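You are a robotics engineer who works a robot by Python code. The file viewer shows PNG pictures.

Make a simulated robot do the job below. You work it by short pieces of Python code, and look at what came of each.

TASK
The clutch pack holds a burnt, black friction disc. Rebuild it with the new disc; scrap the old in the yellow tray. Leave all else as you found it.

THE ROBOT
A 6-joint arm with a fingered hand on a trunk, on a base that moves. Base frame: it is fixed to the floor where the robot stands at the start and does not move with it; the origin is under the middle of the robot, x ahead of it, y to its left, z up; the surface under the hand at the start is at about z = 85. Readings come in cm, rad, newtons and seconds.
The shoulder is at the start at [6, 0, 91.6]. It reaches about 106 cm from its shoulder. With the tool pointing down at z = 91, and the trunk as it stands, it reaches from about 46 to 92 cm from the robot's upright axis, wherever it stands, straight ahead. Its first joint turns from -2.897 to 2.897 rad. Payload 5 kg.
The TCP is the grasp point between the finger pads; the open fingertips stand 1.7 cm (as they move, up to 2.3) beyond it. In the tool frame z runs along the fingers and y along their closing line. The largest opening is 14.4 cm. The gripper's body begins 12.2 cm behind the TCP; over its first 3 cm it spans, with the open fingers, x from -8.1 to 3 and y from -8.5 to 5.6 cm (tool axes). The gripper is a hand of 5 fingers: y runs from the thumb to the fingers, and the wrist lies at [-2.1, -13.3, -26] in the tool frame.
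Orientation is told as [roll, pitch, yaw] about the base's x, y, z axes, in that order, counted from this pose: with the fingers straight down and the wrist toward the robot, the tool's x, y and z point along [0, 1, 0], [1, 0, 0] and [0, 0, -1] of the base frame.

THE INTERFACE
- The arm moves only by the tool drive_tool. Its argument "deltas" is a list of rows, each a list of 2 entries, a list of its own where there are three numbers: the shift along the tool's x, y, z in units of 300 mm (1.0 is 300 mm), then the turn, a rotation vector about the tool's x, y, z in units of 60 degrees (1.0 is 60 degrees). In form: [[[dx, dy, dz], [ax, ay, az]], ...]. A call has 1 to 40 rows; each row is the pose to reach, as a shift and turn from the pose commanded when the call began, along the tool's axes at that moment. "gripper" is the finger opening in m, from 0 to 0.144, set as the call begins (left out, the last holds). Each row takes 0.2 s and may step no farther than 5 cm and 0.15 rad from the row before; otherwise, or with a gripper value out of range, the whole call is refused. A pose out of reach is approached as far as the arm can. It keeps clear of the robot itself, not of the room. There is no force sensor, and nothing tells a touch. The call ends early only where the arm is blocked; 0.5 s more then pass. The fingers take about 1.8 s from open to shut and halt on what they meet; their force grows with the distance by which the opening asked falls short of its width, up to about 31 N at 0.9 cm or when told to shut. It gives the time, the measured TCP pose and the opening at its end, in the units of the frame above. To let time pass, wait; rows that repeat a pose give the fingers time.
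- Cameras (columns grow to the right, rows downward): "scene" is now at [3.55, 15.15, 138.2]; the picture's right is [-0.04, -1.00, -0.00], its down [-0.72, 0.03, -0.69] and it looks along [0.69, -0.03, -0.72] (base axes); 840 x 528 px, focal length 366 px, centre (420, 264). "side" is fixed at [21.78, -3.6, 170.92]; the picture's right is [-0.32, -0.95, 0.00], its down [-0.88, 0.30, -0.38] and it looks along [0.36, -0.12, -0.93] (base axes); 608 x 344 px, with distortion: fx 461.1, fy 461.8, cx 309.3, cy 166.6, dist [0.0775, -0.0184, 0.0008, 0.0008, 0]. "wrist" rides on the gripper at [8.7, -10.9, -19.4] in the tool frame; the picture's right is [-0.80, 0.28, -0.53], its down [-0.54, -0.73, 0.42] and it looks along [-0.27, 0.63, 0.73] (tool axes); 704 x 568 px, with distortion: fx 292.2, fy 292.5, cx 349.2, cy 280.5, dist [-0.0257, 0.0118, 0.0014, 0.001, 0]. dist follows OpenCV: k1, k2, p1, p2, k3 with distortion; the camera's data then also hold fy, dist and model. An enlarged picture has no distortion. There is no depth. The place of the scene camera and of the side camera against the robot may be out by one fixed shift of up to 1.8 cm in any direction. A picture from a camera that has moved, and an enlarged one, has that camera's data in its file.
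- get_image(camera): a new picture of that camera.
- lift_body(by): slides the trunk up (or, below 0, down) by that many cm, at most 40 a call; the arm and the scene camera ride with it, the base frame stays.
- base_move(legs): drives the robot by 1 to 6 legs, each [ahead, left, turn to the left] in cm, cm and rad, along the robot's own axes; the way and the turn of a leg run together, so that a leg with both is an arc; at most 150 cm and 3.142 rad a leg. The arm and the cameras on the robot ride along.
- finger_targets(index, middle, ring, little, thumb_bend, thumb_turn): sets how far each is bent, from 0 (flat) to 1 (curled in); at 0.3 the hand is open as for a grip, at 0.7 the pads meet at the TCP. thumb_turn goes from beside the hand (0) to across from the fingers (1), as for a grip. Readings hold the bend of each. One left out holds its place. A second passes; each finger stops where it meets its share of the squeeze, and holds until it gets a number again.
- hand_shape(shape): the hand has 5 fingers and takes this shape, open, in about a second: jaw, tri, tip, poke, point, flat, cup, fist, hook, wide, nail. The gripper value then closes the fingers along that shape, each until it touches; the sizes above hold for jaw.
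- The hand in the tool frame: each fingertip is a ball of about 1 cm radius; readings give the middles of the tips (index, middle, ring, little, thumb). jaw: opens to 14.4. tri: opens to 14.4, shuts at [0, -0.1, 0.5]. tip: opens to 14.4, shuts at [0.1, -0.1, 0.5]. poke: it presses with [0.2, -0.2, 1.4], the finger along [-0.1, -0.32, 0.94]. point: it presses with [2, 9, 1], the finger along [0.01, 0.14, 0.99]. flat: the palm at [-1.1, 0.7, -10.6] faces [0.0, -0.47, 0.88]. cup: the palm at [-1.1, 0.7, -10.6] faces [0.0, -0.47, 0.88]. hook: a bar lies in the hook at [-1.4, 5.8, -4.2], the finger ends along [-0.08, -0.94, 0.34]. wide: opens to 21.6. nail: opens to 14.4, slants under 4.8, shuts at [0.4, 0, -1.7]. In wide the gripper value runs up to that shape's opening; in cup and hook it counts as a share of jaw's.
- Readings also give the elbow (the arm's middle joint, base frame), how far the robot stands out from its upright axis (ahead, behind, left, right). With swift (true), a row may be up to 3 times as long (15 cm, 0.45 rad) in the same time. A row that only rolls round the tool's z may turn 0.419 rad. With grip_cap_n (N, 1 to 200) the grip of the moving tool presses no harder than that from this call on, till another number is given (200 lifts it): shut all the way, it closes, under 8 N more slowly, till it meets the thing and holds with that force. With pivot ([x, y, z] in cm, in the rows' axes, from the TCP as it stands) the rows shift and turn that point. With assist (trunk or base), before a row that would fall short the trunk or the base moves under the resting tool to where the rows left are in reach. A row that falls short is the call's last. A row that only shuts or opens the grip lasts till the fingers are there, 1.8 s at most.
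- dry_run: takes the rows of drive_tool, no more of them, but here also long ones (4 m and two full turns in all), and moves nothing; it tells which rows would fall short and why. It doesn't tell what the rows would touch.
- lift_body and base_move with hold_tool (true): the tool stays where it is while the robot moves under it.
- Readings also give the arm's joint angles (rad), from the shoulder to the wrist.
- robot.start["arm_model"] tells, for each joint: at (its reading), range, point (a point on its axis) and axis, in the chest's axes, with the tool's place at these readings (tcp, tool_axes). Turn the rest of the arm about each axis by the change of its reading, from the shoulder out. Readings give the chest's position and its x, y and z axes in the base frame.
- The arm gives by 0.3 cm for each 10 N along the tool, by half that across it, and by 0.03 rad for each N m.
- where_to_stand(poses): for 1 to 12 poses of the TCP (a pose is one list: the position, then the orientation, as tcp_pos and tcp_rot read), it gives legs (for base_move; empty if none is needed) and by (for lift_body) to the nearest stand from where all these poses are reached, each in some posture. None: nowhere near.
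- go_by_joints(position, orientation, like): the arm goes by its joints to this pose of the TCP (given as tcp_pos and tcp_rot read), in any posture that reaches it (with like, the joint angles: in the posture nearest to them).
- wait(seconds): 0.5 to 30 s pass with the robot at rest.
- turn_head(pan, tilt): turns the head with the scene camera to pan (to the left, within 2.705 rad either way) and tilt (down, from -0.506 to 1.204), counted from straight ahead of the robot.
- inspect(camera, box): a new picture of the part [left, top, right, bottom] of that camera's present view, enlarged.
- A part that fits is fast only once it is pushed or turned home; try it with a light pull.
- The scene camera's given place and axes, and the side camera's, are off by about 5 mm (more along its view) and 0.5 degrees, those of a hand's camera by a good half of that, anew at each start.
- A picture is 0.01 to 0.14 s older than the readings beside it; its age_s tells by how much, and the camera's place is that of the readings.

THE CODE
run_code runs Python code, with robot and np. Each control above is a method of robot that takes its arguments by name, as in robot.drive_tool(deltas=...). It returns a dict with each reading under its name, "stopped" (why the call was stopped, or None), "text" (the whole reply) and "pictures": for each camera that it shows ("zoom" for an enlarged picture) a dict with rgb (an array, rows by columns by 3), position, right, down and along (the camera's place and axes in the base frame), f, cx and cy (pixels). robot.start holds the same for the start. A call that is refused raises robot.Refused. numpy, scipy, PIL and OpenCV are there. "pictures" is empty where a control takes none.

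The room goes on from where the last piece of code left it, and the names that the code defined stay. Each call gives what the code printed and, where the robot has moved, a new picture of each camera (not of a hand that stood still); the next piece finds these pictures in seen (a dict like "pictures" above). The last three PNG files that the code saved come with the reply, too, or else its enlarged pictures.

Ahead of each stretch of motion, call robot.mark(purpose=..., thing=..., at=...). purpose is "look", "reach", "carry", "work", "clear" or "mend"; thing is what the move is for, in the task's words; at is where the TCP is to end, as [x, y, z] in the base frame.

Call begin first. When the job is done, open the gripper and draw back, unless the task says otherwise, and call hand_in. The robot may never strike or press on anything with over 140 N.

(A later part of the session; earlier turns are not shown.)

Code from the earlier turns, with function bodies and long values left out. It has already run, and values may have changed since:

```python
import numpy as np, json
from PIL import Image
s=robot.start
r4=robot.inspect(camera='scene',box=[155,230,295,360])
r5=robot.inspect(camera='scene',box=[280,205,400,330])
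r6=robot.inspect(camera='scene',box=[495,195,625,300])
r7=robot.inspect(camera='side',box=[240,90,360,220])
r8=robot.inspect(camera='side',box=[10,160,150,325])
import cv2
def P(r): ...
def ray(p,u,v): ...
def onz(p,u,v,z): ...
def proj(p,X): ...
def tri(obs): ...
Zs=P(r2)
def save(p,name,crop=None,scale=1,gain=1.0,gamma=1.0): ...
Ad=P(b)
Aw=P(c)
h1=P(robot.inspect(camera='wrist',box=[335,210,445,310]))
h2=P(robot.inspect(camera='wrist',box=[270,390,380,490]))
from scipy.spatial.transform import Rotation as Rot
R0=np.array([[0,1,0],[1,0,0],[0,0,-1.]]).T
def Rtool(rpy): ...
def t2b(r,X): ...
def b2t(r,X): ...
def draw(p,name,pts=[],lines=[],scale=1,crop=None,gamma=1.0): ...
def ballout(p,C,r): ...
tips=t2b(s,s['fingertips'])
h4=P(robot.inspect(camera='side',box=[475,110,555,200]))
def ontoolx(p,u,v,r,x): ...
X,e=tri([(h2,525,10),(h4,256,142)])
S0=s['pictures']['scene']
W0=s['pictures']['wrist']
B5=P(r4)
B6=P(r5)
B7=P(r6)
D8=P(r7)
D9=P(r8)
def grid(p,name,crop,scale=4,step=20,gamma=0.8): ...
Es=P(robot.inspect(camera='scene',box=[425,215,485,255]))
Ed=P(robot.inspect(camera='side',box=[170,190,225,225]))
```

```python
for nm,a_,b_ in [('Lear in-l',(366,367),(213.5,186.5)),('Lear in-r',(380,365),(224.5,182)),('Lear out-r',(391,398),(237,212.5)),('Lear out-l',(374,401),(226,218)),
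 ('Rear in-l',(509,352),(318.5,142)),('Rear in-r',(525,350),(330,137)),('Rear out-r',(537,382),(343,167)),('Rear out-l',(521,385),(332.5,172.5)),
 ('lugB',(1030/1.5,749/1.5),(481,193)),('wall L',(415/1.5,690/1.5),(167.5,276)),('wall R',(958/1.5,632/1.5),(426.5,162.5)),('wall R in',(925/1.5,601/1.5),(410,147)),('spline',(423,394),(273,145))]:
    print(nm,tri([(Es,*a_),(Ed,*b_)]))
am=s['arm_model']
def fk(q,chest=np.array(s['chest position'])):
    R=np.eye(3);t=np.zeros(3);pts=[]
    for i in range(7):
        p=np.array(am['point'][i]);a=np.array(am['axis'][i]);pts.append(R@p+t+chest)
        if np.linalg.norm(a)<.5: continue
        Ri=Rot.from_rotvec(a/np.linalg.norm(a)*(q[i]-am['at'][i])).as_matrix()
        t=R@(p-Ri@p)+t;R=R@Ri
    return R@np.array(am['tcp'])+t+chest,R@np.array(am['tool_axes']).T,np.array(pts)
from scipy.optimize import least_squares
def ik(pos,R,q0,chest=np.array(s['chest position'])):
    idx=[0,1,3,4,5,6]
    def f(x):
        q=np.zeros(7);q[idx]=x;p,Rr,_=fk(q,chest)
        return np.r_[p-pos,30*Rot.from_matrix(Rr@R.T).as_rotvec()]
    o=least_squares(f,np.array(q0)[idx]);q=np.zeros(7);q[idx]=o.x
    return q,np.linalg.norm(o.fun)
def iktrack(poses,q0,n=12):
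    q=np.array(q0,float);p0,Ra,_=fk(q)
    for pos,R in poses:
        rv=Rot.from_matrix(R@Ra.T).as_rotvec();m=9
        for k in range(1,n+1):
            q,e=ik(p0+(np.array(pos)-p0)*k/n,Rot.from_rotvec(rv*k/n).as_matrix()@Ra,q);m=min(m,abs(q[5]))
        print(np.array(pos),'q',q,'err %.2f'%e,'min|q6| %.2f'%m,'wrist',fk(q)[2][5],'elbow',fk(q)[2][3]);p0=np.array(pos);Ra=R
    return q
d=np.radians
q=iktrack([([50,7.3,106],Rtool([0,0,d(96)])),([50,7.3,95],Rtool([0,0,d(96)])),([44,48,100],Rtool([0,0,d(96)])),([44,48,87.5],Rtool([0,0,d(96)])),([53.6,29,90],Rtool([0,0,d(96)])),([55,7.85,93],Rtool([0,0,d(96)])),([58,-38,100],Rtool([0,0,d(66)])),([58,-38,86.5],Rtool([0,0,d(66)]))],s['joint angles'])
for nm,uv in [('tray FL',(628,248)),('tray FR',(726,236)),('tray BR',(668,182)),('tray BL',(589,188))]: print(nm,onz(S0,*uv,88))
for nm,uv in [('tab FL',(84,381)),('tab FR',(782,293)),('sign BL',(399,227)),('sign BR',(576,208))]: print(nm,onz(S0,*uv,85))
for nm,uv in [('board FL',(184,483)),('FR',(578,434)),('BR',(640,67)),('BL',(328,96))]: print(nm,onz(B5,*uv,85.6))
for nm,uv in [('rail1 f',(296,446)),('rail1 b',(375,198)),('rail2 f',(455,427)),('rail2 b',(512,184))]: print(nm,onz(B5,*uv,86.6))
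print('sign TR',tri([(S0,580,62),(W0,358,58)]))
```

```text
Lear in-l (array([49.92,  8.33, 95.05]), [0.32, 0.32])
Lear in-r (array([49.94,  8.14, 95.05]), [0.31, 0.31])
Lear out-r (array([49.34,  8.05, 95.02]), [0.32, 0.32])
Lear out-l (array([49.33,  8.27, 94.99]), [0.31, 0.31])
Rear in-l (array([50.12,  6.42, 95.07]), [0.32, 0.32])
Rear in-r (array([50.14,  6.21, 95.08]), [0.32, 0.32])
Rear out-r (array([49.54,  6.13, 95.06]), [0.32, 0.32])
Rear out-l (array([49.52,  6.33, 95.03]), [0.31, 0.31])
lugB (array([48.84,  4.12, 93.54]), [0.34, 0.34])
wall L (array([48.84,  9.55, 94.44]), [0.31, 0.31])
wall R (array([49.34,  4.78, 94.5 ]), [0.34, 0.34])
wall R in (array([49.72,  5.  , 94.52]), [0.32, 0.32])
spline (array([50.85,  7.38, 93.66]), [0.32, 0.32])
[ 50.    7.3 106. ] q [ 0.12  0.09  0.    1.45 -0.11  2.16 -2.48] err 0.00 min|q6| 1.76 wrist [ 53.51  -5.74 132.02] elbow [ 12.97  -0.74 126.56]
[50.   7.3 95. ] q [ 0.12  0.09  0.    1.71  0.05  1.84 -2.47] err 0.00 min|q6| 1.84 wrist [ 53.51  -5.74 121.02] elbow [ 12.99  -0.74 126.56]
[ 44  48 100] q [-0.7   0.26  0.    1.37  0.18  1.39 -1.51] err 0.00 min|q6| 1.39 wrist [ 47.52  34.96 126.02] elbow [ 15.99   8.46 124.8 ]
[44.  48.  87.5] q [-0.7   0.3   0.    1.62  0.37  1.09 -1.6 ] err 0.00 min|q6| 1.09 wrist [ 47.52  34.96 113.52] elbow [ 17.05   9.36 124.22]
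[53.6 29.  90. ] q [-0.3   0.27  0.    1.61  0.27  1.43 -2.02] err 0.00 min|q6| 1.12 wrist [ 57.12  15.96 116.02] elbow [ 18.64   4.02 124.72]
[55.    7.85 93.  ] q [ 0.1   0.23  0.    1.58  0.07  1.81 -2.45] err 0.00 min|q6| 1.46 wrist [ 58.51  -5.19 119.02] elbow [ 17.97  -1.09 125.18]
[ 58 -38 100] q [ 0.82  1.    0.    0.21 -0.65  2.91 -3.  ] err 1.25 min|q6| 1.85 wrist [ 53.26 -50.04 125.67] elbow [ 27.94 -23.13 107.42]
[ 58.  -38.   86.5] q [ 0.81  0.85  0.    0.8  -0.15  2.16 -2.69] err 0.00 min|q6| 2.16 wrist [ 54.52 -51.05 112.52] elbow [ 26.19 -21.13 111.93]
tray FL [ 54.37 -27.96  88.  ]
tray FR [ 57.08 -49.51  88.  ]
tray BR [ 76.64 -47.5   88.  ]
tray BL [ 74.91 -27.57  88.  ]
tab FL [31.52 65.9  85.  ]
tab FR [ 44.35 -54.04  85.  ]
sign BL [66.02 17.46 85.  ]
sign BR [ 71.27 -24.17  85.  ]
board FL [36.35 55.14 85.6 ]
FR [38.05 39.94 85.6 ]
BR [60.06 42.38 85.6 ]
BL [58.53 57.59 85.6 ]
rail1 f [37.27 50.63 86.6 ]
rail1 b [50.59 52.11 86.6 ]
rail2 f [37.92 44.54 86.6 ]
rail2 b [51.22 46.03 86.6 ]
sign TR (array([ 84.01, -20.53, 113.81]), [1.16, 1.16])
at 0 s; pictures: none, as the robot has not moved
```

```python
from scipy.spatial.transform import Slerp
class St: pass
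C=St(); C.p=np.array(s['tcp_pos'],float); C.R=Rtool([0,0,0]); C.last=s; C.log=[]
def Ry(yaw_deg,tilt_y=0,tilt_x=0):
    # yaw about base z, then tilts about the tool's own y and x (deg)
    return Rtool([0,0,d(yaw_deg)])@Rot.from_rotvec([0,d(tilt_y),0]).as_matrix()@Rot.from_rotvec([d(tilt_x),0,0]).as_matrix()
def plan(wps,acc=45.,p0=None,R0_=None):
    # wps: (pos,R,vmax cm/s,blend cm)
    Pts=[C.p if p0 is None else np.array(p0,float)]+[np.array(w[0],float) for w in wps];Rs=[C.R if R0_ is None else R0_]+[w[1] for w in wps]
    K=33.
    rv=[Rot.from_matrix(R@Rs[0].T).as_rotvec()*K for R in Rs]
    X=np.c_[np.array(Pts),np.array(rv)];V=[w[2] for w in wps];B=[w[3] if len(w)>3 else 0 for w in wps]
    def nrm(v): return np.maximum(np.linalg.norm(v[...,:3],axis=-1),np.linalg.norm(v[...,3:],axis=-1))
    out=[X[0]];vl=[V[0]];cur=X[0]
    for i in range(1,len(X)):
        L=nrm(X[i]-X[i-1])
        if i<len(X)-1 and B[i-1]>0:
            L2=nrm(X[i+1]-X[i]);b1=min(B[i-1],nrm(X[i]-cur));b2=min(B[i-1],L2*(0.5 if i<len(X)-2 else 0.9))
            A=X[i]-(X[i]-X[i-1])/L*b1;E=X[i]+(X[i+1]-X[i])/L2*b2
        else: A=X[i];E=None
        n=max(2,int(nrm(A-cur)/0.05))
        if nrm(A-cur)>1e-6:
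            for t in np.linspace(0,1,n+1)[1:]: out.append(cur+(A-cur)*t);vl.append(V[i-1])
        cur=A
        if E is not None:
            for t in np.linspace(0,1,61)[1:]:
                out.append((1-t)**2*A+2*t*(1-t)*X[i]+t*t*E);vl.append(min(max(V[i-1],V[i]),np.sqrt(acc*1.3*min(b1,b2))+1))
            cur=E
    out=np.array(out);v=np.array(vl,float);ds=nrm(np.diff(out,axis=0));v[0]=0;v[-1]=0
    for i in range(1,len(v)): v[i]=min(v[i],np.sqrt(v[i-1]**2+2*acc*ds[i-1]))
    for i in range(len(v)-2,-1,-1): v[i]=min(v[i],np.sqrt(v[i+1]**2+2*acc*ds[i]))
    T=np.r_[0,np.cumsum(2*ds/np.maximum(v[1:]+v[:-1],1e-6))];n=max(1,int(np.ceil(T[-1]/0.2)))
    ts=np.linspace(0,T[-1],n+1)[1:]
    Y=np.array([np.interp(ts,T,out[:,k]) for k in range(6)]).T
    return [(y[:3],Rot.from_rotvec(y[3:]/K).as_matrix()@Rs[0]) for y in Y]
def rows(poses):
    return [[list(map(float,C.R.T@(p-C.p)/30.)),list(map(float,Rot.from_matrix(C.R.T@R).as_rotvec()/(np.pi/3)))] for p,R in poses]
def rep(r):
    C.last=r
    e=Rot.from_matrix(Rtool(r['tcp_rot'])@C.R.T).as_rotvec()
    print('t',r['t'],'stopped',r['stopped'],'cmd',C.p,'read',r['tcp_pos'],'dpos',np.array(r['tcp_pos'])-C.p,'drot(mrad)',e*1000,'w',r['width'])
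    print('  tips',r['fingertips'],'bend',r['bend'],'q',r['joint angles'],'chest',r['chest position'])
    C.log.append((C.p.copy(),C.R.copy(),{k:v for k,v in r.items() if k!='pictures'}))
def run(poses,**kw):
    assert len(poses)<=40,len(poses)
    r=robot.drive_tool(deltas=rows(poses),**kw)
    if r['stopped']:
        print(r['text']);C.p=np.array(r['tcp_pos'],float);C.R=Rtool(r['tcp_rot'])
    else: C.p,C.R=poses[-1][0].copy(),poses[-1][1].copy()
    rep(r);return r
def go(wps,acc=45.,**kw): return run(plan(wps,acc),**kw)
def grip(w,**kw): return run([(C.p,C.R)],gripper=w/100.,**kw)
tgt=np.array([50.0,7.3,103.0])
pl=plan([([47.5,-3,107.5],Ry(82),23,8),(tgt,Ry(96),23)])
print(len(pl),robot.dry_run(deltas=rows(pl))['text'])
robot.mark(purpose='reach',thing='blue snap ring',at=[50.0,7.3,95.0])
r=robot.hand_shape(shape='nail');rep(r)
r=run(pl,gripper=0.032)
```

```text
16 every row is in reach
fingertips at the last pose, as now bent (base frame): [[48.2, 15.4, 102.6], [50.6, 15.8, 102.5], [52.9, 16.1, 103.1], [55.1, 16.0, 105.7], [50.8, -0.8, 102.8]]
t 0.9 stopped None cmd [ 41.92 -34.95 112.94] read [41.91, -34.95, 112.97] dpos [-0.01  0.    0.03] drot(mrad) [ 2. -2. -2.] w 14.0
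  tips [[0.09, 7.6, 0.64], [-1.32, -0.51, -6.18], [-3.75, -1.07, -7.63], [-5.22, -1.34, -7.87], [-0.02, -8.28, 0.23]] bend [0.32, 0.9, 0.94, 0.92, 0.31, 0.97] q [1.025, -0.003, 0.0, 1.372, 0.024, 1.709, -1.529] chest [0.09, 0.06, 91.63]
t 5.2 stopped None cmd [ 50.    7.3 103. ] read [49.98, 7.44, 103.19] dpos [-0.02  0.14  0.19] drot(mrad) [-0.89 -1.1   3.48] w 2.93
  tips [[0.34, 2.72, -1.61], [-1.21, -0.58, -6.66], [-3.5, -0.9, -7.83], [-5.16, -1.21, -8.78], [0.34, -2.73, -1.86]] bend [0.71, 0.93, 0.95, 0.96, 0.48, 1.0] q [0.117, 0.075, 0.0, 1.525, -0.07, 2.07, -2.47] chest [0.12, 0.04, 91.44]
at 5 s; pictures: scene, wrist, side
```

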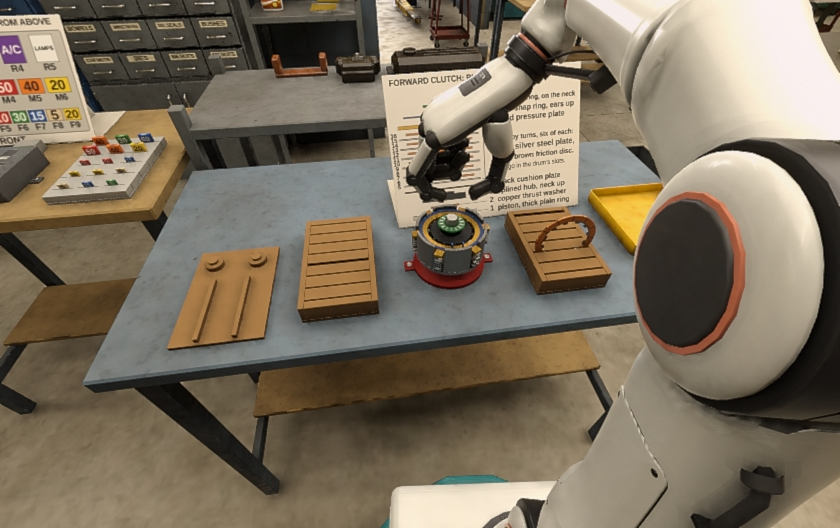

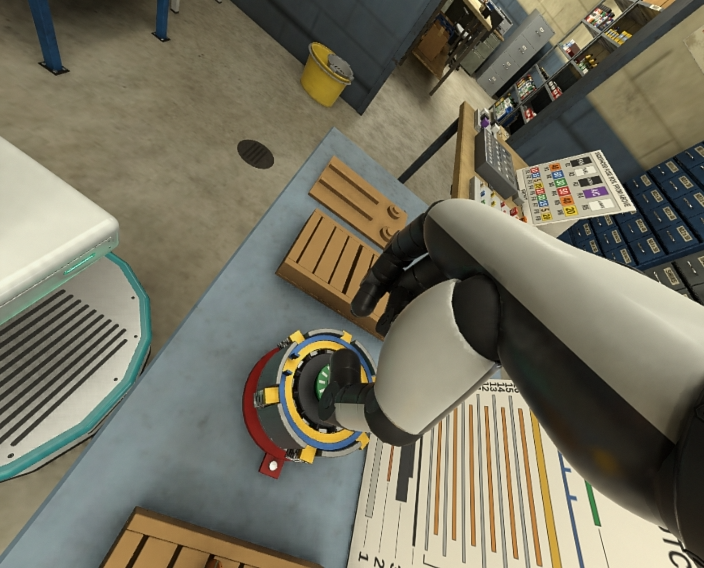

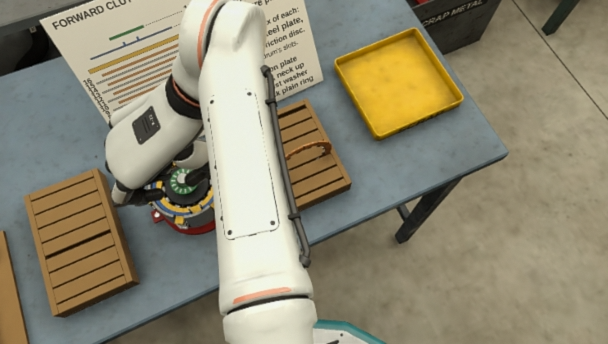

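```python
rH1=r;WH1=seen['wrist'];SH1=seen['scene']
H1w=P(robot.inspect(camera='wrist',box=[240,320,390,470]))
H1s=P(robot.inspect(camera='scene',box=[400,150,520,225]))
H1b=P(robot.inspect(camera='wrist',box=[245,372,300,422]))
save(H1w,'a1.png',scale=1.5,gamma=.75);save(H1s,'a2.png',scale=1.5,gamma=.6);save(H1b,'a3.png',scale=1.5,gamma=.7)
for p in (H1w,H1s): print({k:v for k,v in p.items() if k!='rgb'})
```

```text
{'position': array([ 42.42,  -4.48, 122.47]), 'right': array([0.76, 0.37, 0.53]), 'down': array([ 0.62, -0.66, -0.42]), 'along': array([ 0.2 ,  0.65, -0.73]), 'f': 1099.0, 'cx': 482.5, 'cy': -148.6, 'age_s': 0.029}
{'position': array([  3.61,  15.27, 138.18]), 'right': array([-0.04, -1.  ,  0.  ]), 'down': array([-0.72,  0.03, -0.69]), 'along': array([ 0.69, -0.03, -0.72]), 'f': 2564.8, 'cx': 140.0, 'cy': 799.5, 'age_s': 0.035}
at 5 s; pictures: a1.png, a2.png, a3.png
```

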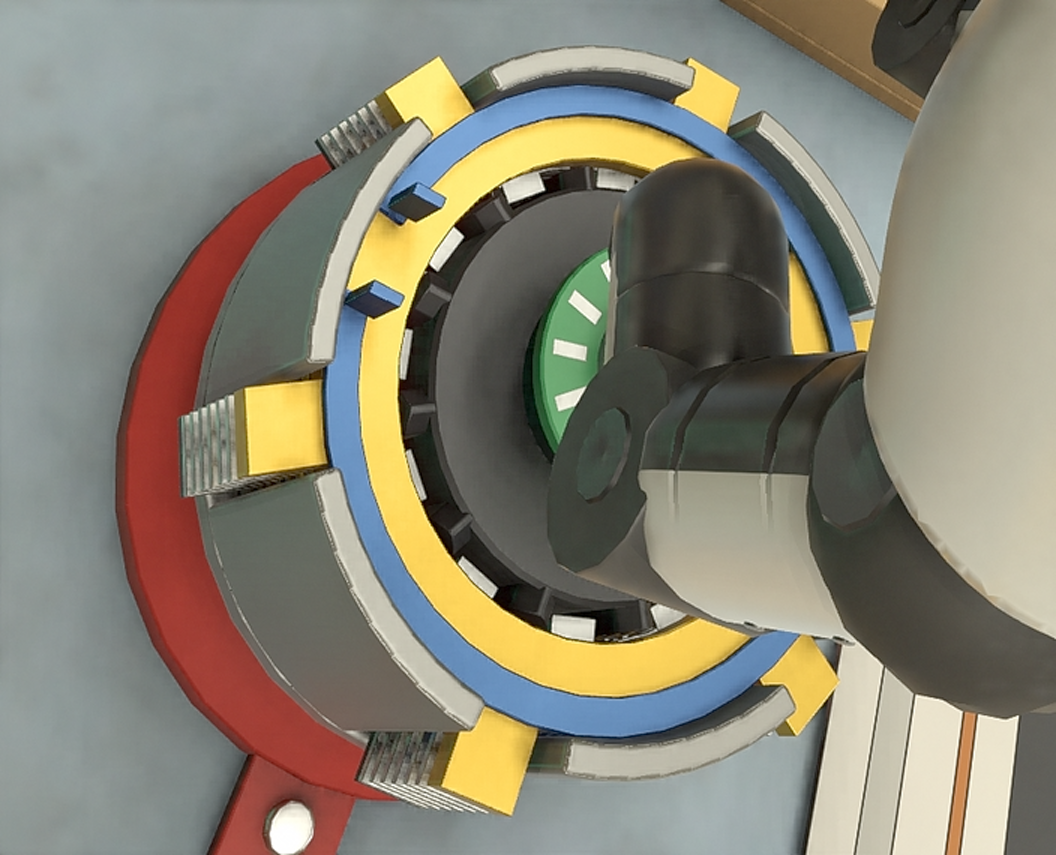

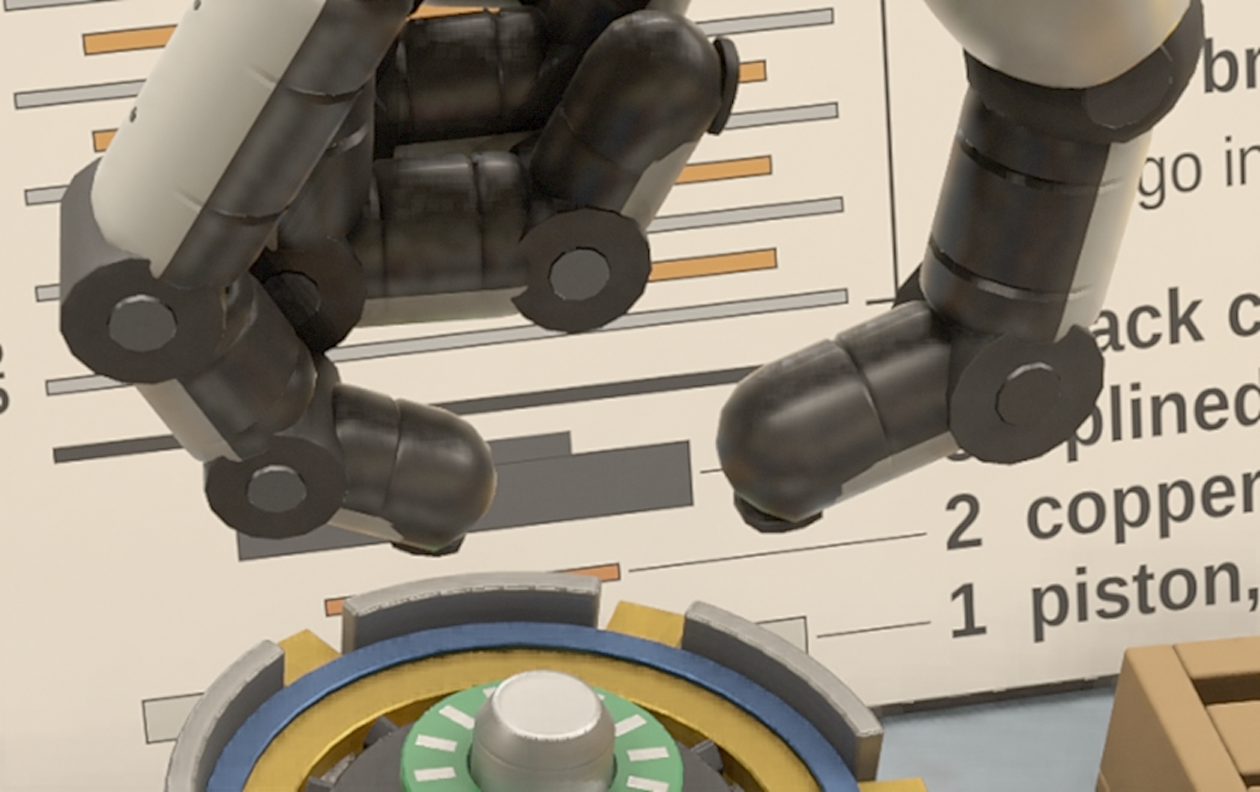

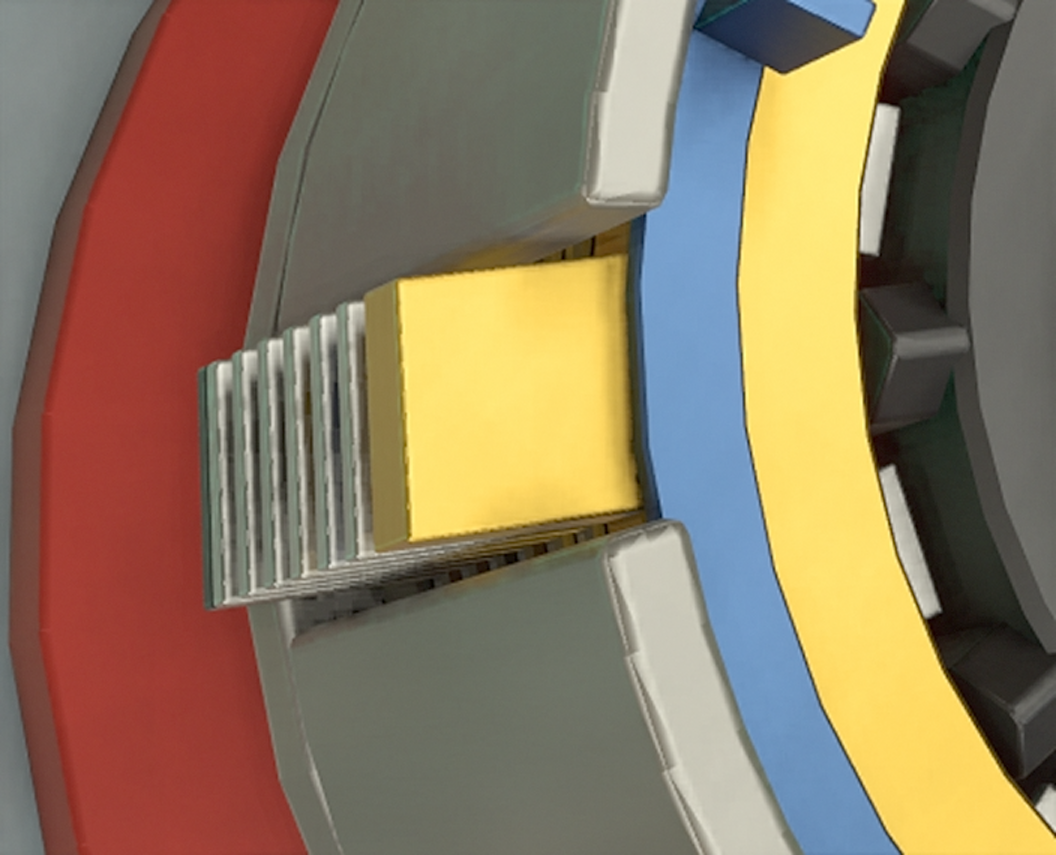

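```python
g1=P(robot.inspect(camera='wrist',box=[256,396,282,410]))
print(g1['f'])
save(g1,'a1.png',scale=1.7,gain=2.0,gamma=.7)
# nominal wrist camera in the tool frame
def cam_in_tool(r,p):
    R=Rtool(r['tcp_rot']);return R.T@(np.array(p['position'])-np.array(r['tcp_pos'])),R.T@np.array([p['right'],p['down'],p['along']]).T
print(cam_in_tool(s,W0),cam_in_tool(rH1,WH1))
def orth(M):
    U,_,V=np.linalg.svd(M);return U@V
a_,b_=cam_in_tool(s,W0),cam_in_tool(rH1,WH1)
WP0=(a_[0]+b_[0])/2;WR0=orth(a_[1]+b_[1])
def mkcam(p,pos,R):
    o=dict(p);o['position']=pos;o['right'],o['down'],o['along']=R[:,0],R[:,1],R[:,2];return o
def camR(p): return orth(np.array([p['right'],p['down'],p['along']]).T)
def offs(p,x): return mkcam(p,np.array(p['position'])+x[:3],Rot.from_rotvec(x[3:6]).as_matrix()@camR(p))
def wcam(p,tp,tR,x): return mkcam(p,tp+tR@(WP0+x[:3]),tR@Rot.from_rotvec(x[3:6]).as_matrix()@WR0)
def pol(c,ang,r,t,z): 
    return np.array([c[0]+r*np.cos(ang)-t*np.sin(ang),c[1]+r*np.sin(ang)+t*np.cos(ang),c[2]+z])
LUG={'F':0,'A':1,'B':2,'C':3,'D':4,'E':5}
def lugpt(g,n,sg,z=0): return pol(g[:3],g[3]+LUG[n]*np.pi/3,g[4],sg*g[5],z)
# sg=-1: clockwise corner, +1: counter-clockwise corner
k=1/1.5
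obs={'H1w':[('A',-1,440*k,57*k),('A',1,384*k,93*k),('F',1,692*k,58*k),('F',-1,739*k,90*k),('B',-1,244*k,388*k),('B',1,247*k,475*k),('C',-1,441*k,783*k),('C',1,513*k,815*k),('D',1,838*k,680*k)],
'Aw':[('B',-1,468,313),('B',1,521,279),('A',1,56,369),('C',-1,540,66),('C',1,503,20)],
'Zs':[('A',-1,333,316),('A',1,375,325),('B',-1,553,303),('B',1,582,286),('C',-1,627,177),('C',1,617,153),('D',-1,497,68),('D',1,465,64),('F',-1,217,192),('F',1,219,218)],
'Ad':[('A',-1,257,296),('A',1,286,298),('B',-1,404,247),('B',1,423,224),('C',-1,444,108),('C',1,432,84),('D',-1,341,21),('D',1,312,18),('E',-1,200,64),('E',1,181,87),('F',-1,154,200),('F',1,165,225)]}
def cams(x):
    return {'H1w':wcam(H1w,np.array(rH1['tcp_pos'])+x[24:27],Rot.from_rotvec(x[27:30]).as_matrix()@Rtool(rH1['tcp_rot']),x[6:12]),
    'Aw':wcam(Aw,np.array(s['tcp_pos'])+x[30:33],Rot.from_rotvec(x[33:36]).as_matrix()@Rtool(s['tcp_rot']),x[6:12]),'Zs':offs(Zs,x[12:18]),'Ad':offs(Ad,x[18:24])}
def f(x):
    cs=cams(x);e=[]
    for n,L in obs.items():
        for l,sg,u,v in L: e+=list(proj(cs[n],lugpt(x[:6],l,sg))[0]-[u,v])
    e+=list(x[6:9]/.3)+list(x[9:12]/.005)+list(x[12:15]/1.)+list(x[15:18]/.009)+list(x[18:21]/1.)+list(x[21:24]/.009)+list((x[12:15]-x[18:21])/.7)
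    for i in (24,30): e+=list(x[i:i+3]/.1)+list(x[i+3:i+6]/.003)
    return np.array(e)
x0=np.zeros(36);x0[:6]=[55.1,7.85,93.5,d(96),7.25,.7]
o=least_squares(f,x0);xb=o.x
np.set_printoptions(precision=3,suppress=True)
print(xb[:6],np.degrees(xb[3]));print(xb[6:].reshape(-1,6));print(np.round(o.fun[:72],1))
```

```text
4576.4
(array([  8.76, -10.78, -19.29]), array([[-0.8 , -0.54, -0.27],
       [ 0.28, -0.73,  0.63],
       [-0.53,  0.42,  0.73]])) (array([  8.78, -11.05, -19.28]), array([[-0.8 , -0.54, -0.27],
       [ 0.28, -0.73,  0.63],
       [-0.53,  0.42,  0.73]]))
[56.4   -1.266 97.292  1.911  5.542  0.488] 109.51342400618063
[[ -2.694  -0.279  -1.407   0.279   0.1     0.147]
 [ 13.04  -17.875  -7.075  -0.025  -0.006   0.204]
 [ 11.645 -10.71  -12.753  -0.023   0.011   0.217]
 [  0.026   0.36   -0.628   0.024   0.01    0.269]
 [ -0.273  -0.074   0.826   0.036   0.127  -0.318]]
[-12.9  13.5  -9.3  16.2   4.6 -14.2   7.3 -20.7  -3.1  29.8  -0.2  20.5
   5.9  -8.4  -0.1 -17.2   8.5 -25.3 -50.4   7.5 -51.3  10.4  14.7 -16.8
  32.9   1.9  56.8  -1.7   5.9  -1.7   1.1  -0.6   5.    1.7   2.7   2.
  -2.1  -0.9  -2.9   0.1  -3.9   2.3  -4.7  -1.5  -2.8  -0.    1.1  -1.8
   3.9  -1.8   1.3  -1.7   2.9  -3.1   0.2  -0.7  -2.9  -1.   -0.4   1.7
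  -3.9   1.2   0.4   2.2  -2.5   3.   -0.3  -0.8   1.7   1.9  -1.   -0.5]
at 5 s; pictures: a1.png
```

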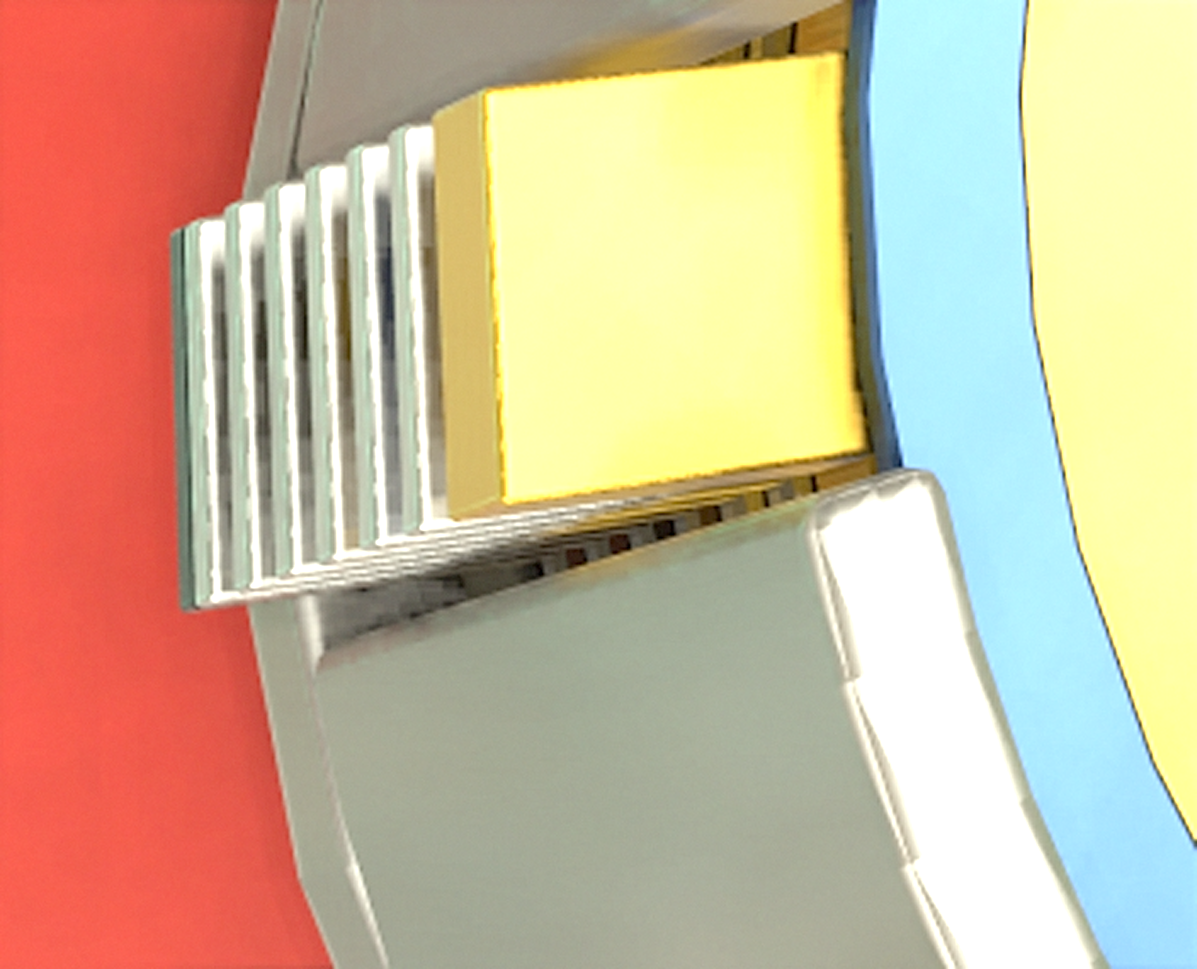

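```python
obs['Aw']=[('C',-1,468,313),('C',1,521,279),('B',1,56,369),('D',-1,540,66),('D',1,503,20)]
o=least_squares(f,x0);xb=o.x
print(xb[:6],np.degrees(xb[3]));print(xb[6:].reshape(-1,6));print(np.round(o.fun[:72],1))
```

```text
[54.633  7.666 93.064  1.687  7.164  0.687] 96.63390983311135
[[-0.075 -0.061 -0.11   0.003 -0.002  0.002]
 [ 0.099 -0.158 -0.811  0.002 -0.001  0.002]
 [ 0.012 -0.665 -0.414  0.001  0.006  0.006]
 [ 0.01   0.006  0.025  0.001  0.    -0.002]
 [-0.011  0.002 -0.013 -0.001  0.002  0.002]]
[-0.8  0.5  0.9 -0.7 -1.2  0.2  0.6 -1.   0.7  0.5  1.1 -0.4 -0.1  0.9
 -2.  -0.6  0.8  0.4  1.3  0.3 -0.7 -1.6 -0.4  0.   0.9  2.6 -1.2 -1.3
  0.7 -1.8 -1.4 -0.1  0.1  2.   0.9  0.7 -0.4 -0.7 -1.3 -1.8  2.2  2.5
 -1.2 -1.7 -1.4  0.4  2.   0.5  0.4 -0.8  0.1 -0.2  1.2 -0.6  0.4 -0.1
 -1.2  0.   0.8  0.5 -0.7  0.   1.3  0.8 -0.5  0.9 -0.2 -1.2  0.4  0.4
 -1.9  0.3]
at 5 s; pictures: none, as the robot has not moved
```

```python
T1w=P(robot.inspect(camera='wrist',box=[315,285,405,375]))
T1d=P(robot.inspect(camera='side',box=[110,160,220,230]))
cs=cams(xb)
tp=np.array(rH1['tcp_pos'])+xb[24:27];tR=Rot.from_rotvec(xb[27:30]).as_matrix()@Rtool(rH1['tcp_rot'])
tips=tp+np.array(rH1['fingertips'])@tR.T
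L=lambda p:[(ballout(p,tips[0],.85),(255,0,0)),(ballout(p,tips[4],1.05),(255,0,0))]
p=wcam(T1w,tp,tR,xb[6:12]);draw(p,'a1.png',lines=L(p),gamma=.6,scale=1.5)
p=offs(H1s,xb[12:18]);draw(p,'a2.png',lines=L(p),gamma=.6,scale=1.5)
p=offs(T1d,xb[18:24]);draw(p,'a3.png',lines=L(p),gamma=.6,scale=2)
```

```text
at 5 s; pictures: a1.png, a2.png, a3.png
```

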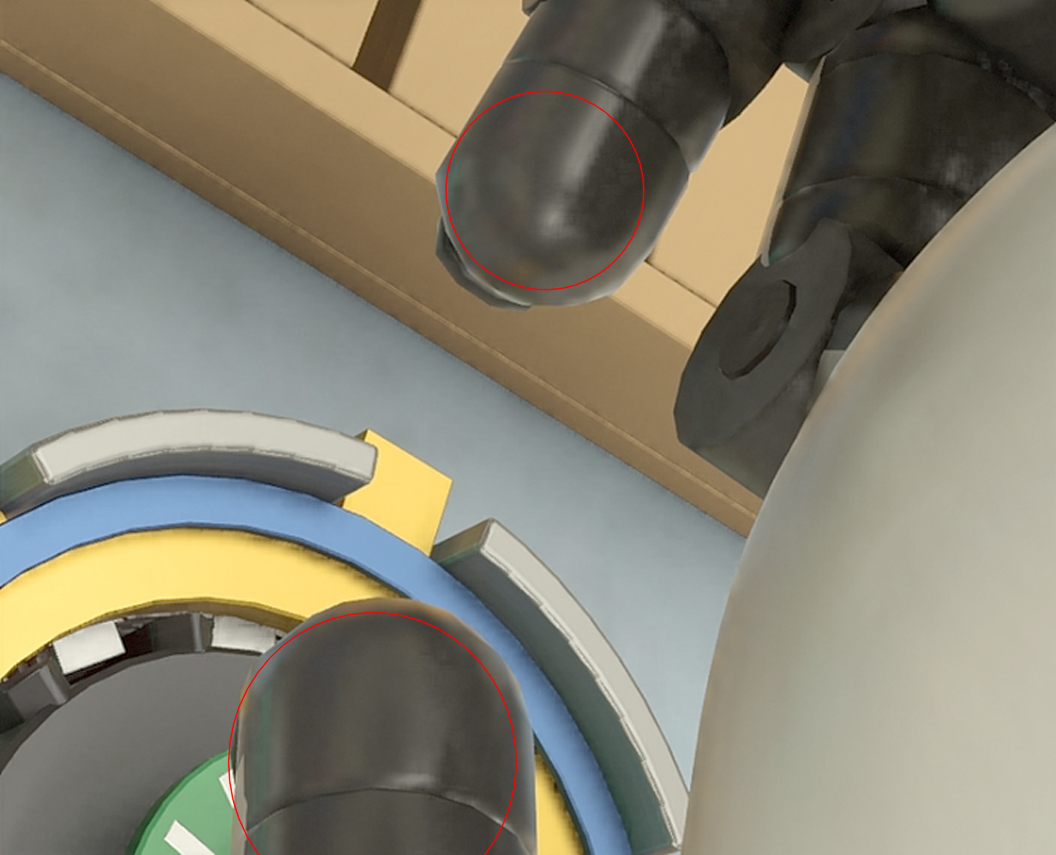

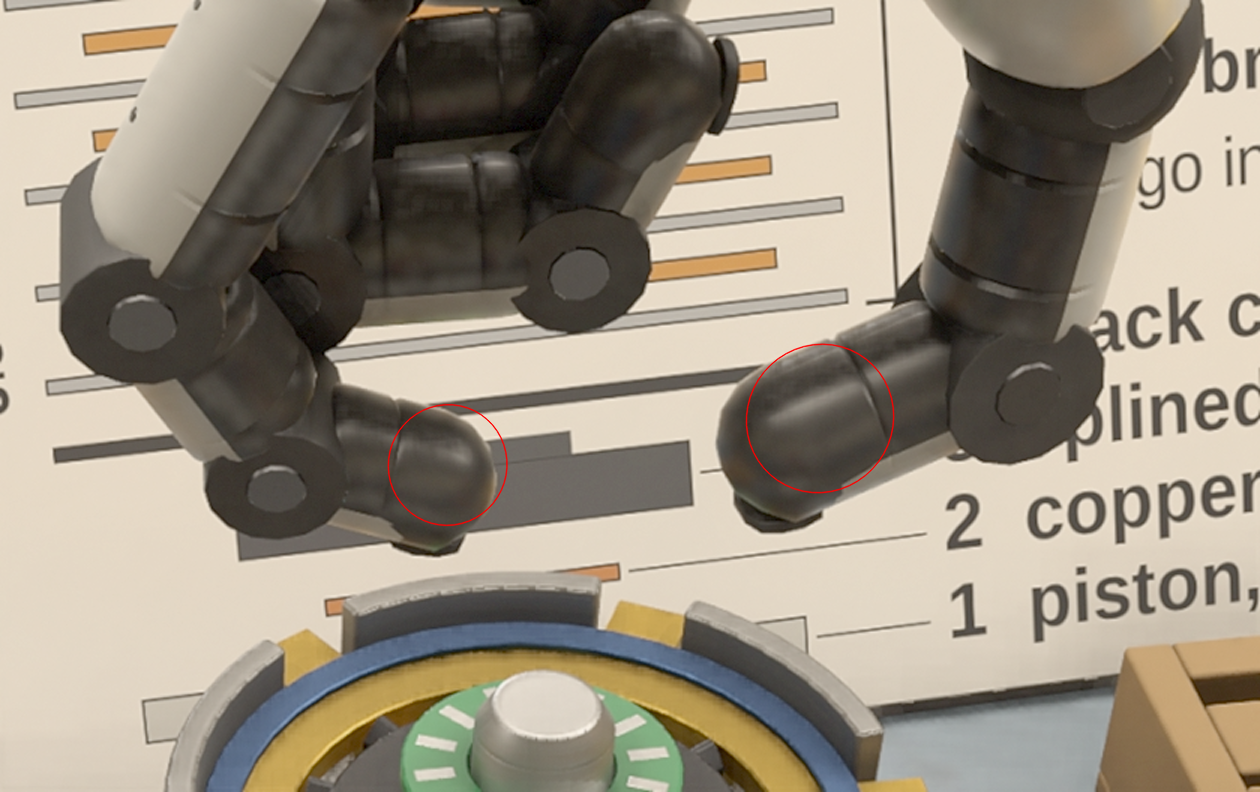

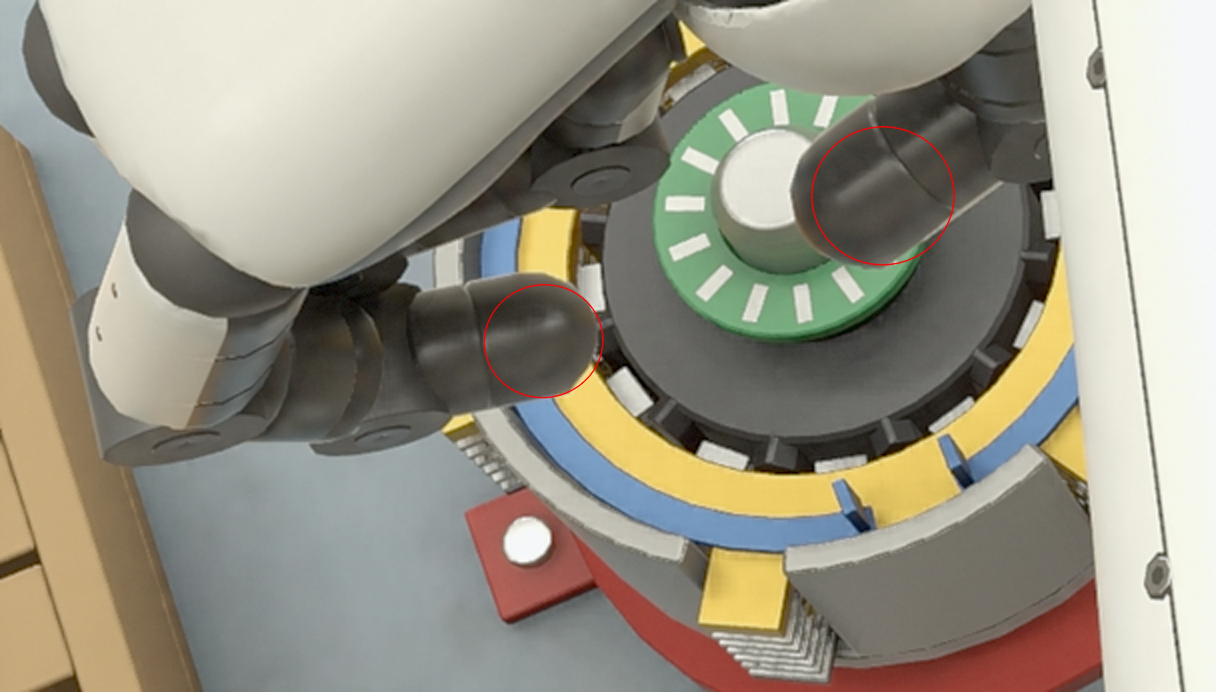

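```python
K1=P(robot.inspect(camera='wrist',box=[270,145,420,300]))
K2=P(robot.inspect(camera='wrist',box=[95,495,235,568]))
save(K1,'a1.png',scale=2);save(K2,'a2.png',scale=1.5)
grid(W0,'a3.png',[60,150,380,360],4,gamma=1)
```

```text
at 5 s; pictures: a1.png, a2.png, a3.png
```

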